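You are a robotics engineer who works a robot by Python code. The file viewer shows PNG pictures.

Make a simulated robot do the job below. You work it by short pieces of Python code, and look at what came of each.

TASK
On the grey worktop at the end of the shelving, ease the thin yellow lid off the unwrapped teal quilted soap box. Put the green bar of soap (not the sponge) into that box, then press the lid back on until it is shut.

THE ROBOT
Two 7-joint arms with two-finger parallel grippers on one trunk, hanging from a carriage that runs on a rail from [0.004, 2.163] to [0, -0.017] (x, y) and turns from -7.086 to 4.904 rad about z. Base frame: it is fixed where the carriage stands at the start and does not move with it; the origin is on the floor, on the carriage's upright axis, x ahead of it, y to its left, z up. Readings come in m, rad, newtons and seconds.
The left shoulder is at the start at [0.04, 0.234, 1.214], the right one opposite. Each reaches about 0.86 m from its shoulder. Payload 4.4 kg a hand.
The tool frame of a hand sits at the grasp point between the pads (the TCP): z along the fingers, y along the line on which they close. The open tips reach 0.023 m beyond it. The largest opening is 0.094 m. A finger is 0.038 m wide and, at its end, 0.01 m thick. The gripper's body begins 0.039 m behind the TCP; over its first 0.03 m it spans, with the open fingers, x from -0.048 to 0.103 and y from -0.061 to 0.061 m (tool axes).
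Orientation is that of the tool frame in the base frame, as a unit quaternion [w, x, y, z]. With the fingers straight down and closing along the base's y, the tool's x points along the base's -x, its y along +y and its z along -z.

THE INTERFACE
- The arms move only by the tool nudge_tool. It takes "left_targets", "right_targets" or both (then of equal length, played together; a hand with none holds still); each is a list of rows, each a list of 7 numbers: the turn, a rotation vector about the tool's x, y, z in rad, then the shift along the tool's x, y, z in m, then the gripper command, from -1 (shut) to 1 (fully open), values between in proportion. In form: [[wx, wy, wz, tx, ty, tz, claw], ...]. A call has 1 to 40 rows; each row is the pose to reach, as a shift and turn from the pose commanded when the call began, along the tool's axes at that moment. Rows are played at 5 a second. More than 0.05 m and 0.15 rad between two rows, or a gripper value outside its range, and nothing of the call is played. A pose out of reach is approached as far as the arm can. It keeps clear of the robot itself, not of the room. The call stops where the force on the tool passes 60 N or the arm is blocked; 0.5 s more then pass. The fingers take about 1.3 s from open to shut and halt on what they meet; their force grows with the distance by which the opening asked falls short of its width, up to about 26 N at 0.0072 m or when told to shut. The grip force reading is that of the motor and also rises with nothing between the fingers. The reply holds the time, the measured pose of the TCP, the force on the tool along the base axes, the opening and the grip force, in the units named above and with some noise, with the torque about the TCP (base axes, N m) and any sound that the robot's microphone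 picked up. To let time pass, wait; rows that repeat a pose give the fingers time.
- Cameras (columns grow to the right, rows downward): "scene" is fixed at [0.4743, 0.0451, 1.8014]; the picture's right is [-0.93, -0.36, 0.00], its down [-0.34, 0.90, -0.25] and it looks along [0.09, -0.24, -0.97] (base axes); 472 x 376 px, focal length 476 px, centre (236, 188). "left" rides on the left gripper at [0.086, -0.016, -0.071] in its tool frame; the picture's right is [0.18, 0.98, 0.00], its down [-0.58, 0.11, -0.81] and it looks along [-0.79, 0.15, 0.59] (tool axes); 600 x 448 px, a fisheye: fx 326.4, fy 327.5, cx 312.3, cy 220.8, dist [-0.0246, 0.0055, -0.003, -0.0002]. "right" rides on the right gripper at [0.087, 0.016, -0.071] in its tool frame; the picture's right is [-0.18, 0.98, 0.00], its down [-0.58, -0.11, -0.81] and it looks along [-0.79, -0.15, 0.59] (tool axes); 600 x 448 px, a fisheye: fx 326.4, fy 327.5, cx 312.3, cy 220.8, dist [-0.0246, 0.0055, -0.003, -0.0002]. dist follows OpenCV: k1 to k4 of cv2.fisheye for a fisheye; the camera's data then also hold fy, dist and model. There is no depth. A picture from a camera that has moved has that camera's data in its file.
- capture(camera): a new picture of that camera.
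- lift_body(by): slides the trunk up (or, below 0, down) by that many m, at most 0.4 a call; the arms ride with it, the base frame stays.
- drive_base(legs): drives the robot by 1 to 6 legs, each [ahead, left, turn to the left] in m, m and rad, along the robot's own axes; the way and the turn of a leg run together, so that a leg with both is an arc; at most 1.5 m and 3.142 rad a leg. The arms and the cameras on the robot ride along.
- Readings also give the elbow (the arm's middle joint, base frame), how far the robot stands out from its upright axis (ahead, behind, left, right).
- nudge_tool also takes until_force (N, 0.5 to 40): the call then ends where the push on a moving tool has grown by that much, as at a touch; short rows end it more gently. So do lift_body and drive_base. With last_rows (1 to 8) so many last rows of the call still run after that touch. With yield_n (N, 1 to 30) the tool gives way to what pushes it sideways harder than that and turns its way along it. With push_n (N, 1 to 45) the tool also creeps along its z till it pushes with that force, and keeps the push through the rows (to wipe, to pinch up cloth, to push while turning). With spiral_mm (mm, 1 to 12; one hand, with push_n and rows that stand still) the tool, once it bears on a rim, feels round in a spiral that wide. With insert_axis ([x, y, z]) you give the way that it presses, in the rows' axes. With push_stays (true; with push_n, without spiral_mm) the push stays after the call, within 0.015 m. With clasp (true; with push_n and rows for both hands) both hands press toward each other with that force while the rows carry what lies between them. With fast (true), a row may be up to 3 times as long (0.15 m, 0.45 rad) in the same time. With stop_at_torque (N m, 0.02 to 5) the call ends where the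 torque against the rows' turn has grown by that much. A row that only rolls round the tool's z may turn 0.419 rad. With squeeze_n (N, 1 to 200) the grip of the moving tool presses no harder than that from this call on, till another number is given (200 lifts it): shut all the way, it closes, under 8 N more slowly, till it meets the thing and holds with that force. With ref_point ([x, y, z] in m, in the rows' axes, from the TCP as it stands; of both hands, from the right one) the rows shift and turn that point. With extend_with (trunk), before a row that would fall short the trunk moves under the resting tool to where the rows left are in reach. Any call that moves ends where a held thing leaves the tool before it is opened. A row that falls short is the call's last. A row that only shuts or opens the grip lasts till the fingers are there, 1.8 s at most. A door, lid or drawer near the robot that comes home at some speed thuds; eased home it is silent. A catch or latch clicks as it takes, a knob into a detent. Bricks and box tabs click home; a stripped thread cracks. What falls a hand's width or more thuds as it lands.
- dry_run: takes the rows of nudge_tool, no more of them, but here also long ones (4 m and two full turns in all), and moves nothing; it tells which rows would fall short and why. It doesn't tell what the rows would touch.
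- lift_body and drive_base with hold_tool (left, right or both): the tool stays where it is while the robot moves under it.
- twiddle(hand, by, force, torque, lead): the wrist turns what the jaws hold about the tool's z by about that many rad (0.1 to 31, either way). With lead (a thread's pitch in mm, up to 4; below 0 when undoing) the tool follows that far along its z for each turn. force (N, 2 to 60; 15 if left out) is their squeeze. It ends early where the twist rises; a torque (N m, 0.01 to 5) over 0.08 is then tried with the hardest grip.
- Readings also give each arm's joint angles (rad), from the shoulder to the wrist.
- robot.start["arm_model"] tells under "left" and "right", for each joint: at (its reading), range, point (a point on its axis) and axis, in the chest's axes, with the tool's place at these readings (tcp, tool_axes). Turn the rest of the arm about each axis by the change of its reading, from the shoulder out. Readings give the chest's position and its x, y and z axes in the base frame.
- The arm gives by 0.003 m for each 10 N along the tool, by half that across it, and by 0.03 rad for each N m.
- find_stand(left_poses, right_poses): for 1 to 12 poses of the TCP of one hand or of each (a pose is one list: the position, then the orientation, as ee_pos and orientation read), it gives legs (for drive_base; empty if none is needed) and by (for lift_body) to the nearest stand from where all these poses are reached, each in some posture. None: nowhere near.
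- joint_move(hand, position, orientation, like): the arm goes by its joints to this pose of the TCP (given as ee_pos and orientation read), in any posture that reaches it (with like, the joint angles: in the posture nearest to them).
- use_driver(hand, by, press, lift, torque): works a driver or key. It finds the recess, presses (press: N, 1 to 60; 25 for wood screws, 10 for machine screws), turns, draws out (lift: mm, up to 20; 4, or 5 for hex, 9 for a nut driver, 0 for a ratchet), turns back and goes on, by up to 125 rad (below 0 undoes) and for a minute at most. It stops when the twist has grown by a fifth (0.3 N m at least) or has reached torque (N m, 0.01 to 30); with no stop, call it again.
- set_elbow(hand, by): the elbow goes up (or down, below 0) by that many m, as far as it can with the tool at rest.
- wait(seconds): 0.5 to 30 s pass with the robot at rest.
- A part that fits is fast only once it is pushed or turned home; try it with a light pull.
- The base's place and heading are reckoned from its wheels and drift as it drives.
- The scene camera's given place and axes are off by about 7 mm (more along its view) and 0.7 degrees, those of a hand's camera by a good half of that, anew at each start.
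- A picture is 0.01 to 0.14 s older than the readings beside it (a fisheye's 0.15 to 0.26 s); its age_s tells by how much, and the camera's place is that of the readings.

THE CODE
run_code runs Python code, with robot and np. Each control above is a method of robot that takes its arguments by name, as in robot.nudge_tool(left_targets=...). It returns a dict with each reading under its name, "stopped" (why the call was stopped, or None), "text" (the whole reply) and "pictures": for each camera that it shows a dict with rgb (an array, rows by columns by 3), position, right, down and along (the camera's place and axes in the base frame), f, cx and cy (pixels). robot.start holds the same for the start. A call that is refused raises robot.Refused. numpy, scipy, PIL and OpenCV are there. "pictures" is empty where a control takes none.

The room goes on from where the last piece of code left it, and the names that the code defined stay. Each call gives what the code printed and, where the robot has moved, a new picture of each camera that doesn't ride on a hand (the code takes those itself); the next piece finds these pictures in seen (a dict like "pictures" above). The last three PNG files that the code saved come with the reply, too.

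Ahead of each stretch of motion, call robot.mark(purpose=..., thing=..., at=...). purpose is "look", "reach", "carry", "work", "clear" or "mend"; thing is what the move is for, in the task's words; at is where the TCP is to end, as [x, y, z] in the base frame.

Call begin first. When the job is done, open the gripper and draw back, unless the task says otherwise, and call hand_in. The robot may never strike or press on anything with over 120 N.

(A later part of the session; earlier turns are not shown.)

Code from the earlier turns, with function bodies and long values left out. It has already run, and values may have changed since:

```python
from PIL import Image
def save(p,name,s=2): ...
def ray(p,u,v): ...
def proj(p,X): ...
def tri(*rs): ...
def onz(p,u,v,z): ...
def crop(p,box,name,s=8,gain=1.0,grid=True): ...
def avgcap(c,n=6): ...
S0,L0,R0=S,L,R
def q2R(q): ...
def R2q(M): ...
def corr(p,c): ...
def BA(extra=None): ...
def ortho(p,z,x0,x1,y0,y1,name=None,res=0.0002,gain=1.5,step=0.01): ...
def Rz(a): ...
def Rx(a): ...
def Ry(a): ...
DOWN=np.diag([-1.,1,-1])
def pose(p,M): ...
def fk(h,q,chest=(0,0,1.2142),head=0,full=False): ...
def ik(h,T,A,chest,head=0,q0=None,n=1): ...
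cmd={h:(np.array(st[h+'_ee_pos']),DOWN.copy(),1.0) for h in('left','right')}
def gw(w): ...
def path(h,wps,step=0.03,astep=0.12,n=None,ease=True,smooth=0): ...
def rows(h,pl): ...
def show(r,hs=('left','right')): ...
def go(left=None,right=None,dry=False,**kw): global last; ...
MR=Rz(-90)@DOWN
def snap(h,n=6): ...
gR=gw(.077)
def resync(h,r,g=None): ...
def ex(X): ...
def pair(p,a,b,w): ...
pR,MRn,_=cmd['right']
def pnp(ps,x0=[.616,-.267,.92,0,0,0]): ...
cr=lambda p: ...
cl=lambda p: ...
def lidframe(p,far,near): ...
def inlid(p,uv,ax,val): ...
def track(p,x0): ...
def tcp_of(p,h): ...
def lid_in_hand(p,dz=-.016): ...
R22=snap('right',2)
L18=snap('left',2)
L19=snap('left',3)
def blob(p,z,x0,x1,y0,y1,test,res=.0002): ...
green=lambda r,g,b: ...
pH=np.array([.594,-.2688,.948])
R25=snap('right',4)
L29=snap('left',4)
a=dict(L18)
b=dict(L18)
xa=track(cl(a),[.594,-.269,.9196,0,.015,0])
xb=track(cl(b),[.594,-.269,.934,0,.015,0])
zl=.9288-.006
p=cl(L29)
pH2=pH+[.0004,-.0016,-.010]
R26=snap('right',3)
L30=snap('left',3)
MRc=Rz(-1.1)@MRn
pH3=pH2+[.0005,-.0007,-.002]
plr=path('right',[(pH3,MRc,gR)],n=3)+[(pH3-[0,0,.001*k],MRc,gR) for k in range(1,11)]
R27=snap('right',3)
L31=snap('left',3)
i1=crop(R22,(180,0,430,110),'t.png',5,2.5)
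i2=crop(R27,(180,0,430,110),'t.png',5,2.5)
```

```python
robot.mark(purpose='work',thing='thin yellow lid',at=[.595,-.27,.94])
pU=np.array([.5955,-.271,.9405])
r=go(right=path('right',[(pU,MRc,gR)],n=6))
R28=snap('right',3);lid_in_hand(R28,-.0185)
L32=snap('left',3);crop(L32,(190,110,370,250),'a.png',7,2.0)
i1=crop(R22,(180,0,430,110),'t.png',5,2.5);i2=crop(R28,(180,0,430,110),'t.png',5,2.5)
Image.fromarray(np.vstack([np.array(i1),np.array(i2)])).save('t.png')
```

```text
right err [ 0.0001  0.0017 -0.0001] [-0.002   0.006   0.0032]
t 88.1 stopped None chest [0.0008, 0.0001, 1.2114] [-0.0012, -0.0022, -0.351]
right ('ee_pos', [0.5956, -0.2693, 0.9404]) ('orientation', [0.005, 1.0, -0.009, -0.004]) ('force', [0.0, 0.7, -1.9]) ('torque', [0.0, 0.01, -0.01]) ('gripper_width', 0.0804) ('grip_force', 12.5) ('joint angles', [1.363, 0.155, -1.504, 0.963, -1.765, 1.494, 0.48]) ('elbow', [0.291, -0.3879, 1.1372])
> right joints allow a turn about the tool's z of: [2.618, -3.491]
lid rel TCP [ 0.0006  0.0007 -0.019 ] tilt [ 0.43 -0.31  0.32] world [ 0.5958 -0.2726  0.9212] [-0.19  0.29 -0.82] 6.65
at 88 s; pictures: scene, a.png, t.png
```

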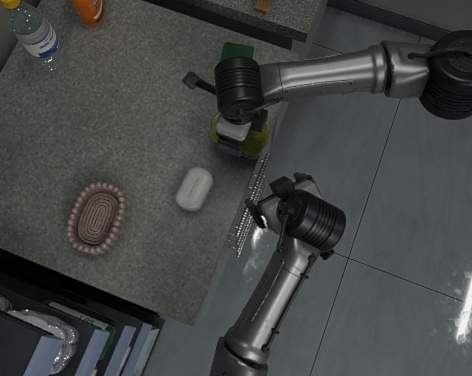

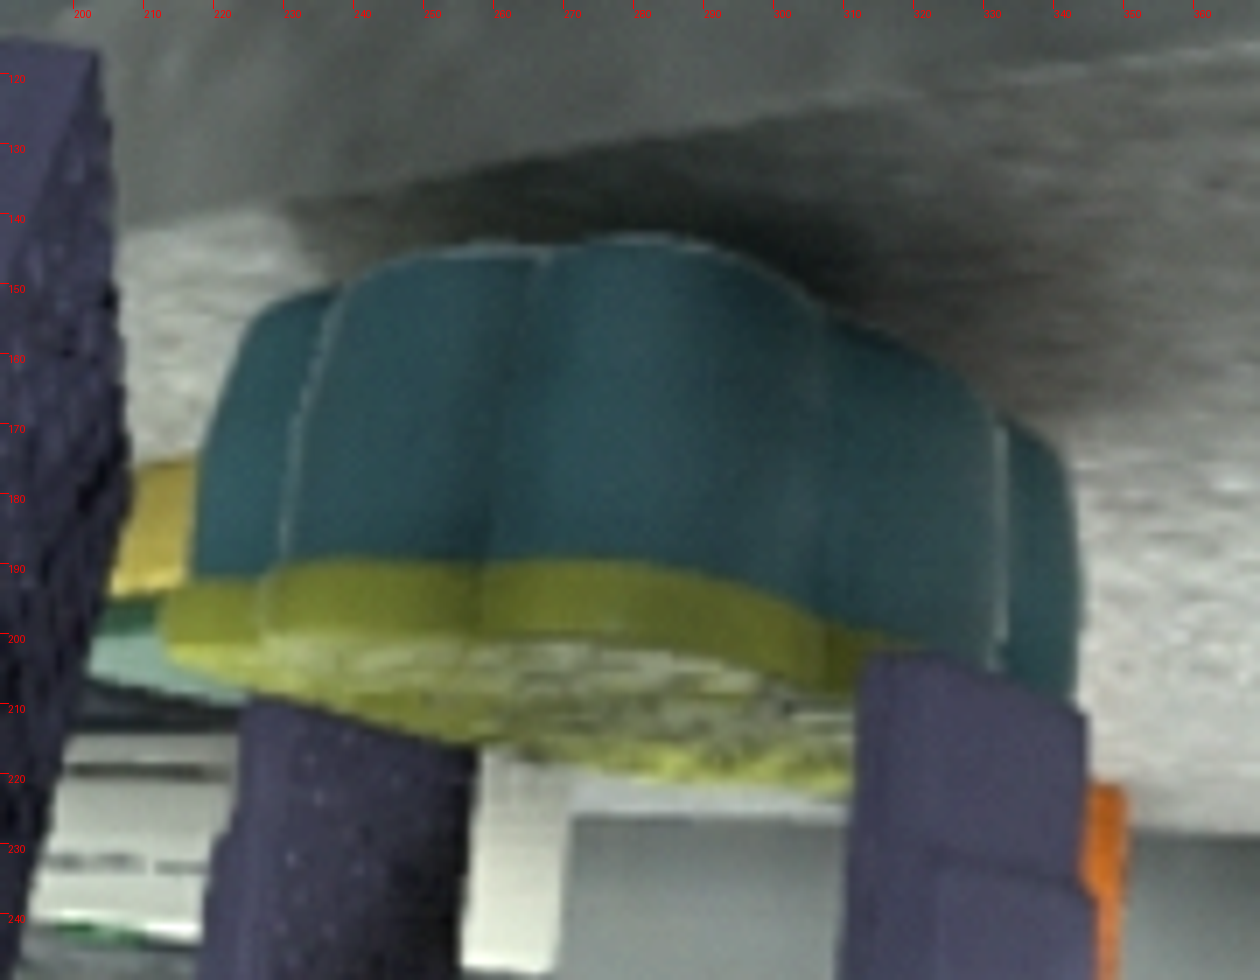

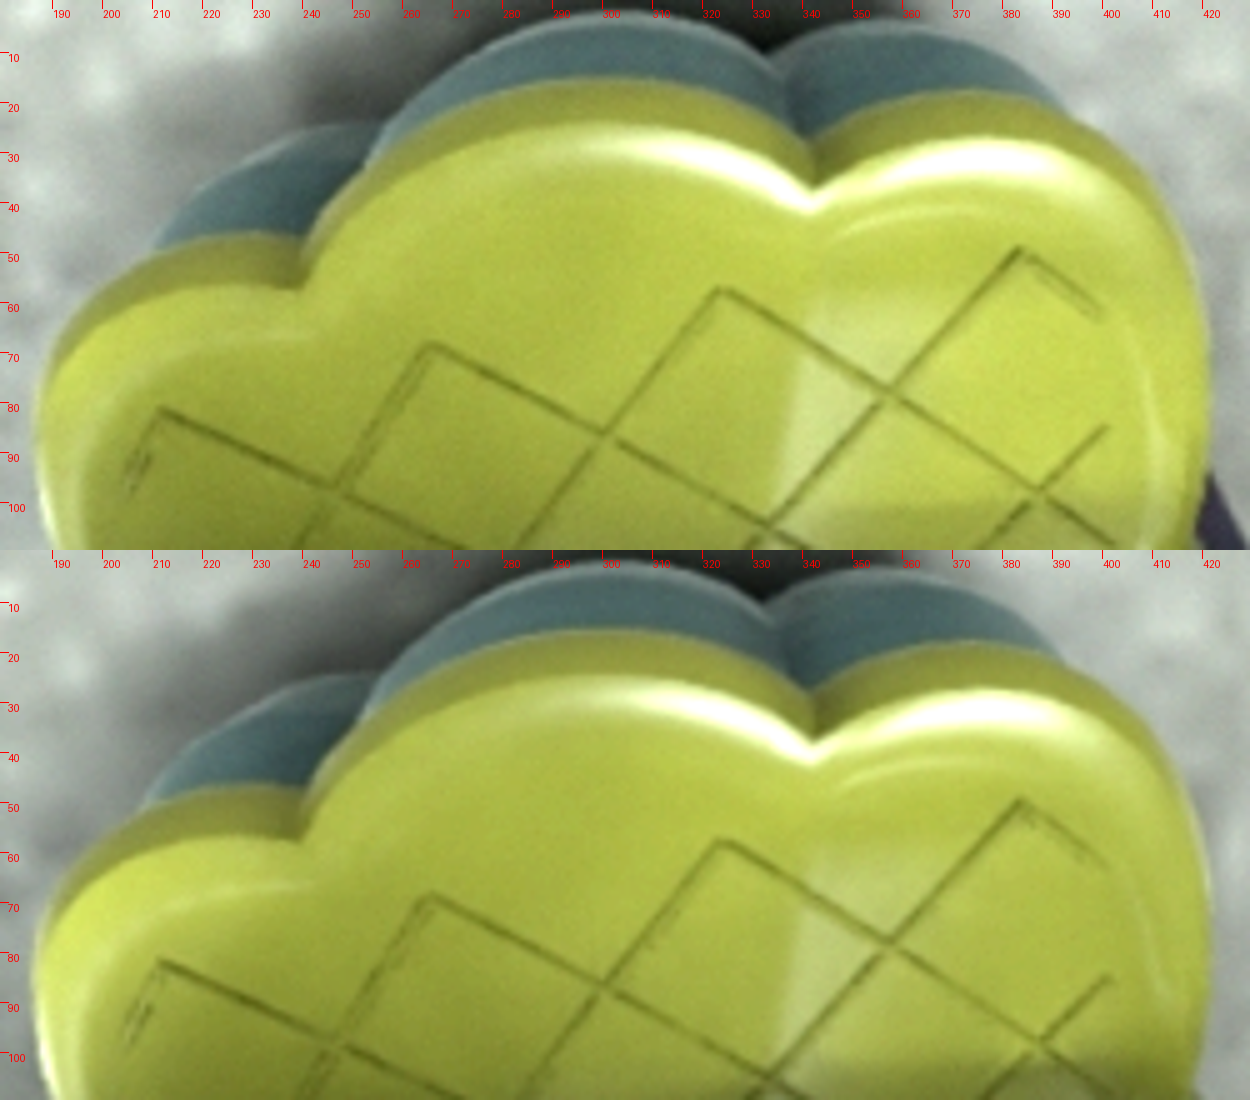

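```python
robot.mark(purpose='carry',thing='teal soap box',at=[.685,-.26,.934])
r=robot.drive_base(legs=[[0,0,0.349]],hold_tool='right');last=r;show(r)
resync('left',r);resync('right',r)
R29=snap('right',2);lid_in_hand(R29,-.019)
plr=path('right',[([.645,-.268,.9425],Rz(-140)@DOWN,gR),([.685,-.26,.9405],MR,gR)],n=20,smooth=2)
go(right=plr,dry=True)
```

```text
t 91.6 stopped None chest [0.0008, -0.0, 1.2114] [0.0026, 0.0, 0.009]
left ('ee_pos', [0.5082, 0.0092, 0.9385]) ('orientation', [0.253, 0.167, 0.952, -0.045]) ('force', [-0.3, -0.2, 0.0]) ('torque', [-0.02, 0.0, 0.0]) ('gripper_width', 0.0927) ('grip_force', 0.0) ('joint angles', [0.953, 0.368, -1.225, 1.897, 0.611, -1.531, 0.962]) ('elbow', [0.3412, 0.3403, 1.0121])
right ('ee_pos', [0.5964, -0.2677, 0.9407]) ('orientation', [0.004, 1.0, -0.007, -0.005]) ('force', [0.5, 1.6, -1.3]) ('torque', [0.0, -0.06, 0.02]) ('gripper_width', 0.0804) ('grip_force', 12.3) ('joint angles', [1.311, 0.723, -1.466, 1.442, -1.756, 1.491, 0.737]) ('elbow', [0.3367, -0.4568, 1.1376])
lid rel TCP [ 0.0006  0.0007 -0.019 ] tilt [ 0.46 -0.32  0.32] world [ 0.5974 -0.2692  0.9226] [-0.07  0.25 -0.54] 7.17
every row is in reach
at 92 s; pictures: scene
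```

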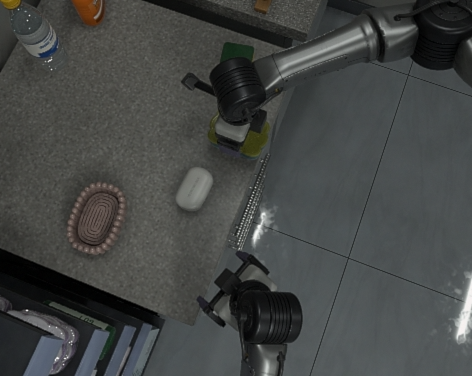

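```python
Mc=cmd['right'][1];Mf=Rz(90.5)@Mc
plr=path('right',[([.645,-.268,.9425],Rz(42)@Mc,gR),([.685,-.26,.9405],Mf,gR)],n=20,smooth=2)
plr+=[(np.array([.685,-.26,z]),Mf,gR) for z in(.938,.936,.934,.933,.932)]
r=go(right=plr)
R30=snap('right',2);lid_in_hand(R30,-.019);crop(R30,(100,0,560,300),'b.png',3,2.0)
```

```text
right err [ 0.0003 -0.0003  0.0019] [ 0.0029 -0.0047 -0.0003]
t 97.0 stopped None chest [0.0008, 0.0002, 1.2114] [0.0026, 0.0, 0.009]
right ('ee_pos', [0.6853, -0.2603, 0.9339]) ('orientation', [0.007, 0.709, 0.705, 0.002]) ('force', [0.7, -0.3, -1.5]) ('torque', [0.03, 0.02, 0.02]) ('gripper_width', 0.0804) ('grip_force', 12.3) ('joint angles', [1.365, 0.478, -1.511, 0.941, -1.712, 1.428, -1.091]) ('elbow', [0.3841, -0.3763, 1.1462])
> right joints allow a turn about the tool's z of: [4.014, -1.92]
lid rel TCP [ 0.0006  0.0007 -0.0191] tilt [ 0.39 -0.17  0.29] world [ 0.6844 -0.2599  0.9148] [-0.63  0.13 89.82] 5.18
at 97 s; pictures: scene, b.png
```

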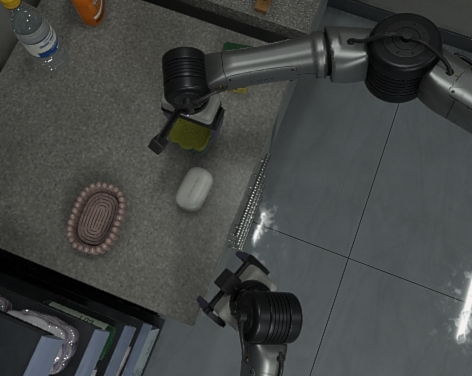

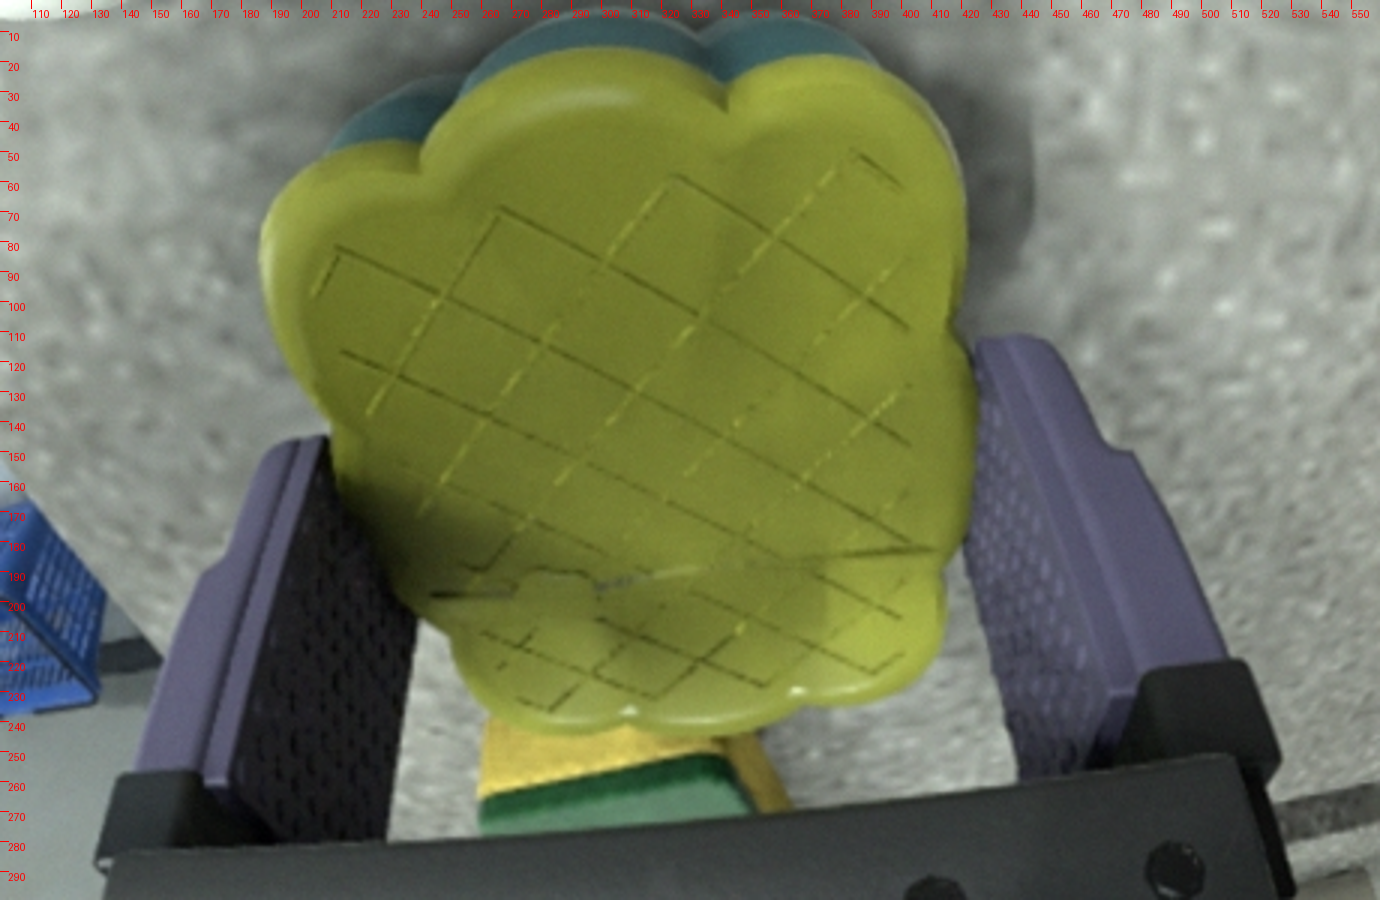

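```python
pz=np.array([.685,-.26,.9303])
robot.mark(purpose='clear',thing='teal soap box',at=[.53,-.30,1.06])
r=go(right=[(pz,Mf,gR)]*2+[(pz,Mf,1)]*3)
if r['right_gripper_width']>.088:
    r=go(right=path('right',[([.683,-.26,.98],Mf,1),([.53,-.30,1.06],MR,1)],step=.022,smooth=1))
S6=avgcap('scene',4)
Image.fromarray(np.hstack([S0['rgb'][:,:320],S6['rgb'][:,:320]])).resize((1600,940),Image.LANCZOS).save('a.png')
L33=snap('left',3);crop(L33,(0,40,300,290),'b.png',4,1.8)
```

```text
right err [-0.0017  0.      0.0018] [ 0.0043 -0.0061 -0.0003]
t 98.5 stopped None chest [0.0009, 0.0001, 1.2114] [0.0026, 0.0, 0.009]
right ('ee_pos', [0.6833, -0.26, 0.9321]) ('orientation', [0.007, 0.709, 0.705, 0.003]) ('force', [-0.6, -0.3, 0.5]) ('torque', [0.03, 0.02, 0.0]) ('gripper_width', 0.0941) ('grip_force', 0.1) ('joint angles', [1.361, 0.476, -1.511, 0.937, -1.712, 1.424, -1.093]) ('elbow', [0.3835, -0.3781, 1.142])
> right joints allow a turn about the tool's z of: [4.014, -1.92]
right err [-0.0002  0.      0.0008] [-0.      0.      0.0028]
t 101.5 stopped None chest [0.0008, -0.0, 1.2114] [0.0026, 0.0, 0.009]
right ('ee_pos', [0.5298, -0.3, 1.0608]) ('orientation', [0.0, 0.706, 0.708, 0.0]) ('force', [0.1, -0.3, 0.7]) ('torque', [0.0, 0.01, -0.01]) ('gripper_width', 0.0941) ('grip_force', 0.0) ('joint angles', [1.491, 0.942, -1.435, 1.77, -1.602, 1.651, -0.745]) ('elbow', [0.2851, -0.5182, 1.1976])
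> right joints allow a turn about the tool's z of: [3.665, -2.269]
at 102 s; pictures: scene, a.png, b.png
```

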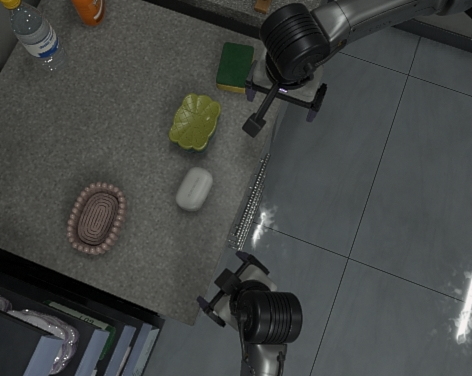

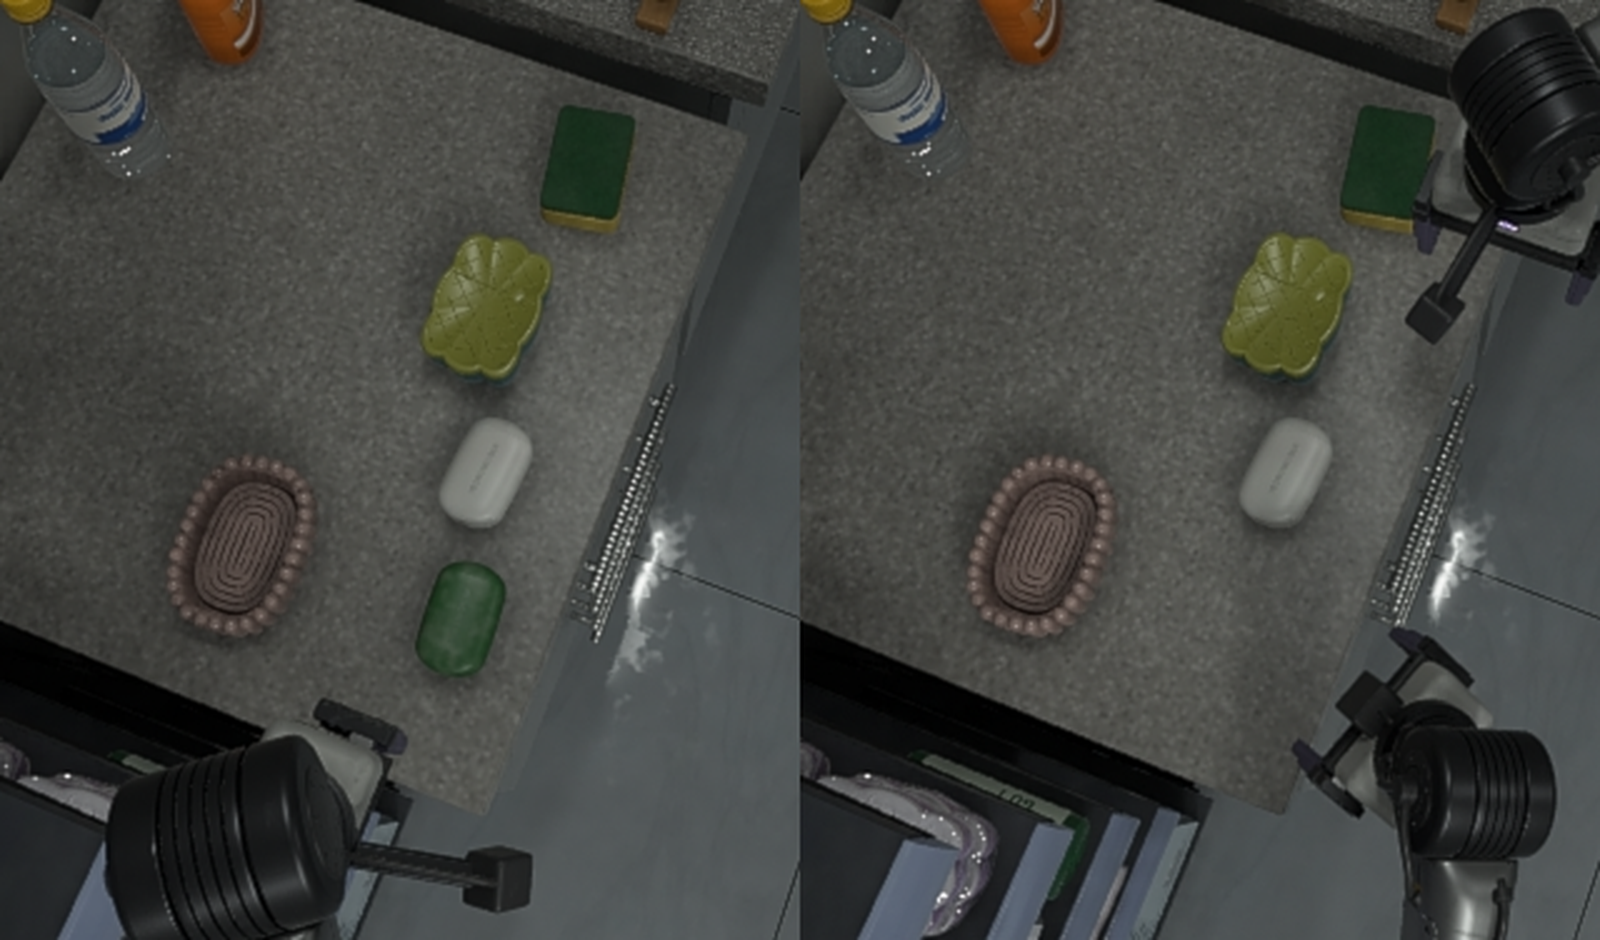

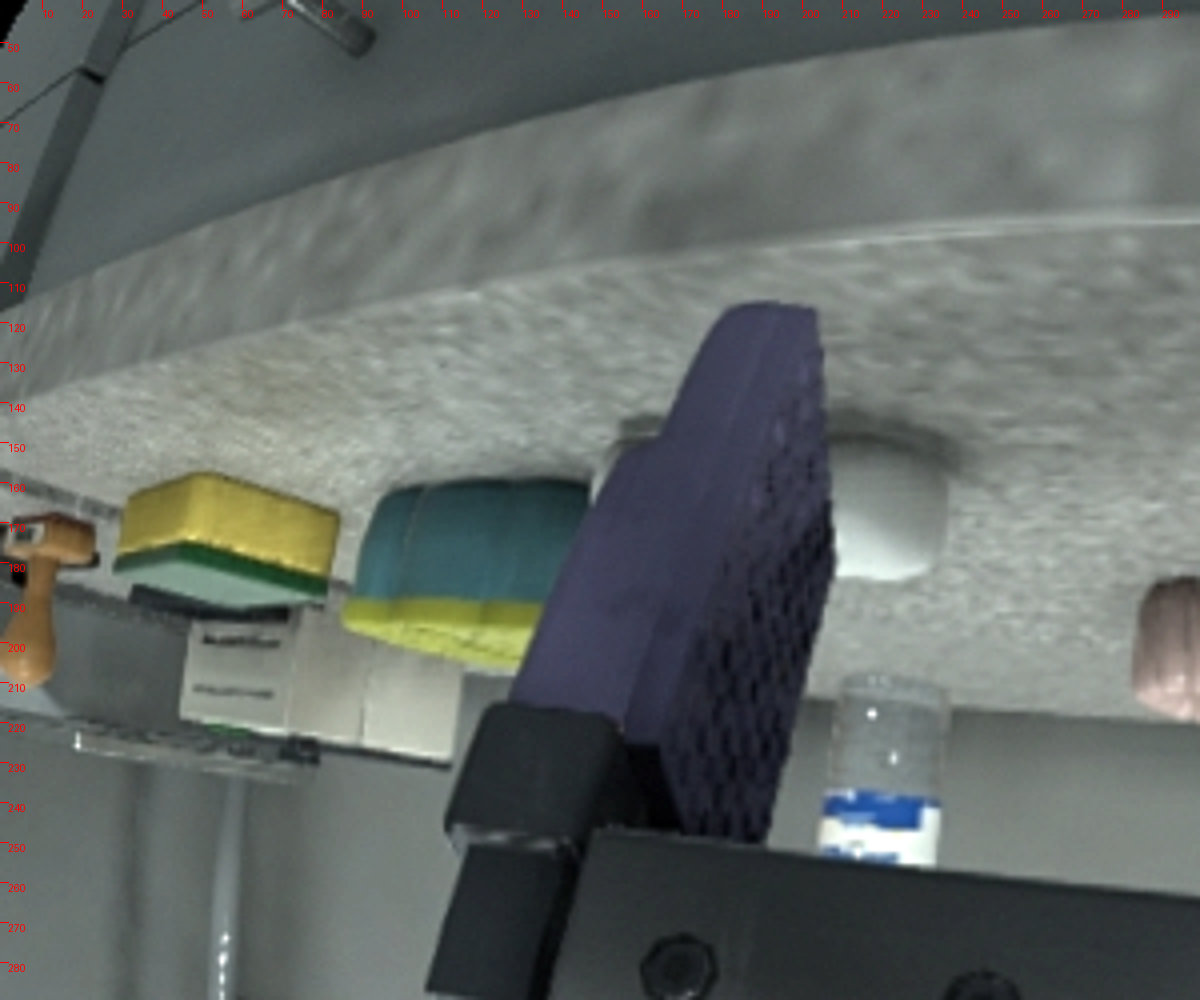

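Request:
hand_in()

```text
Handed in.
```

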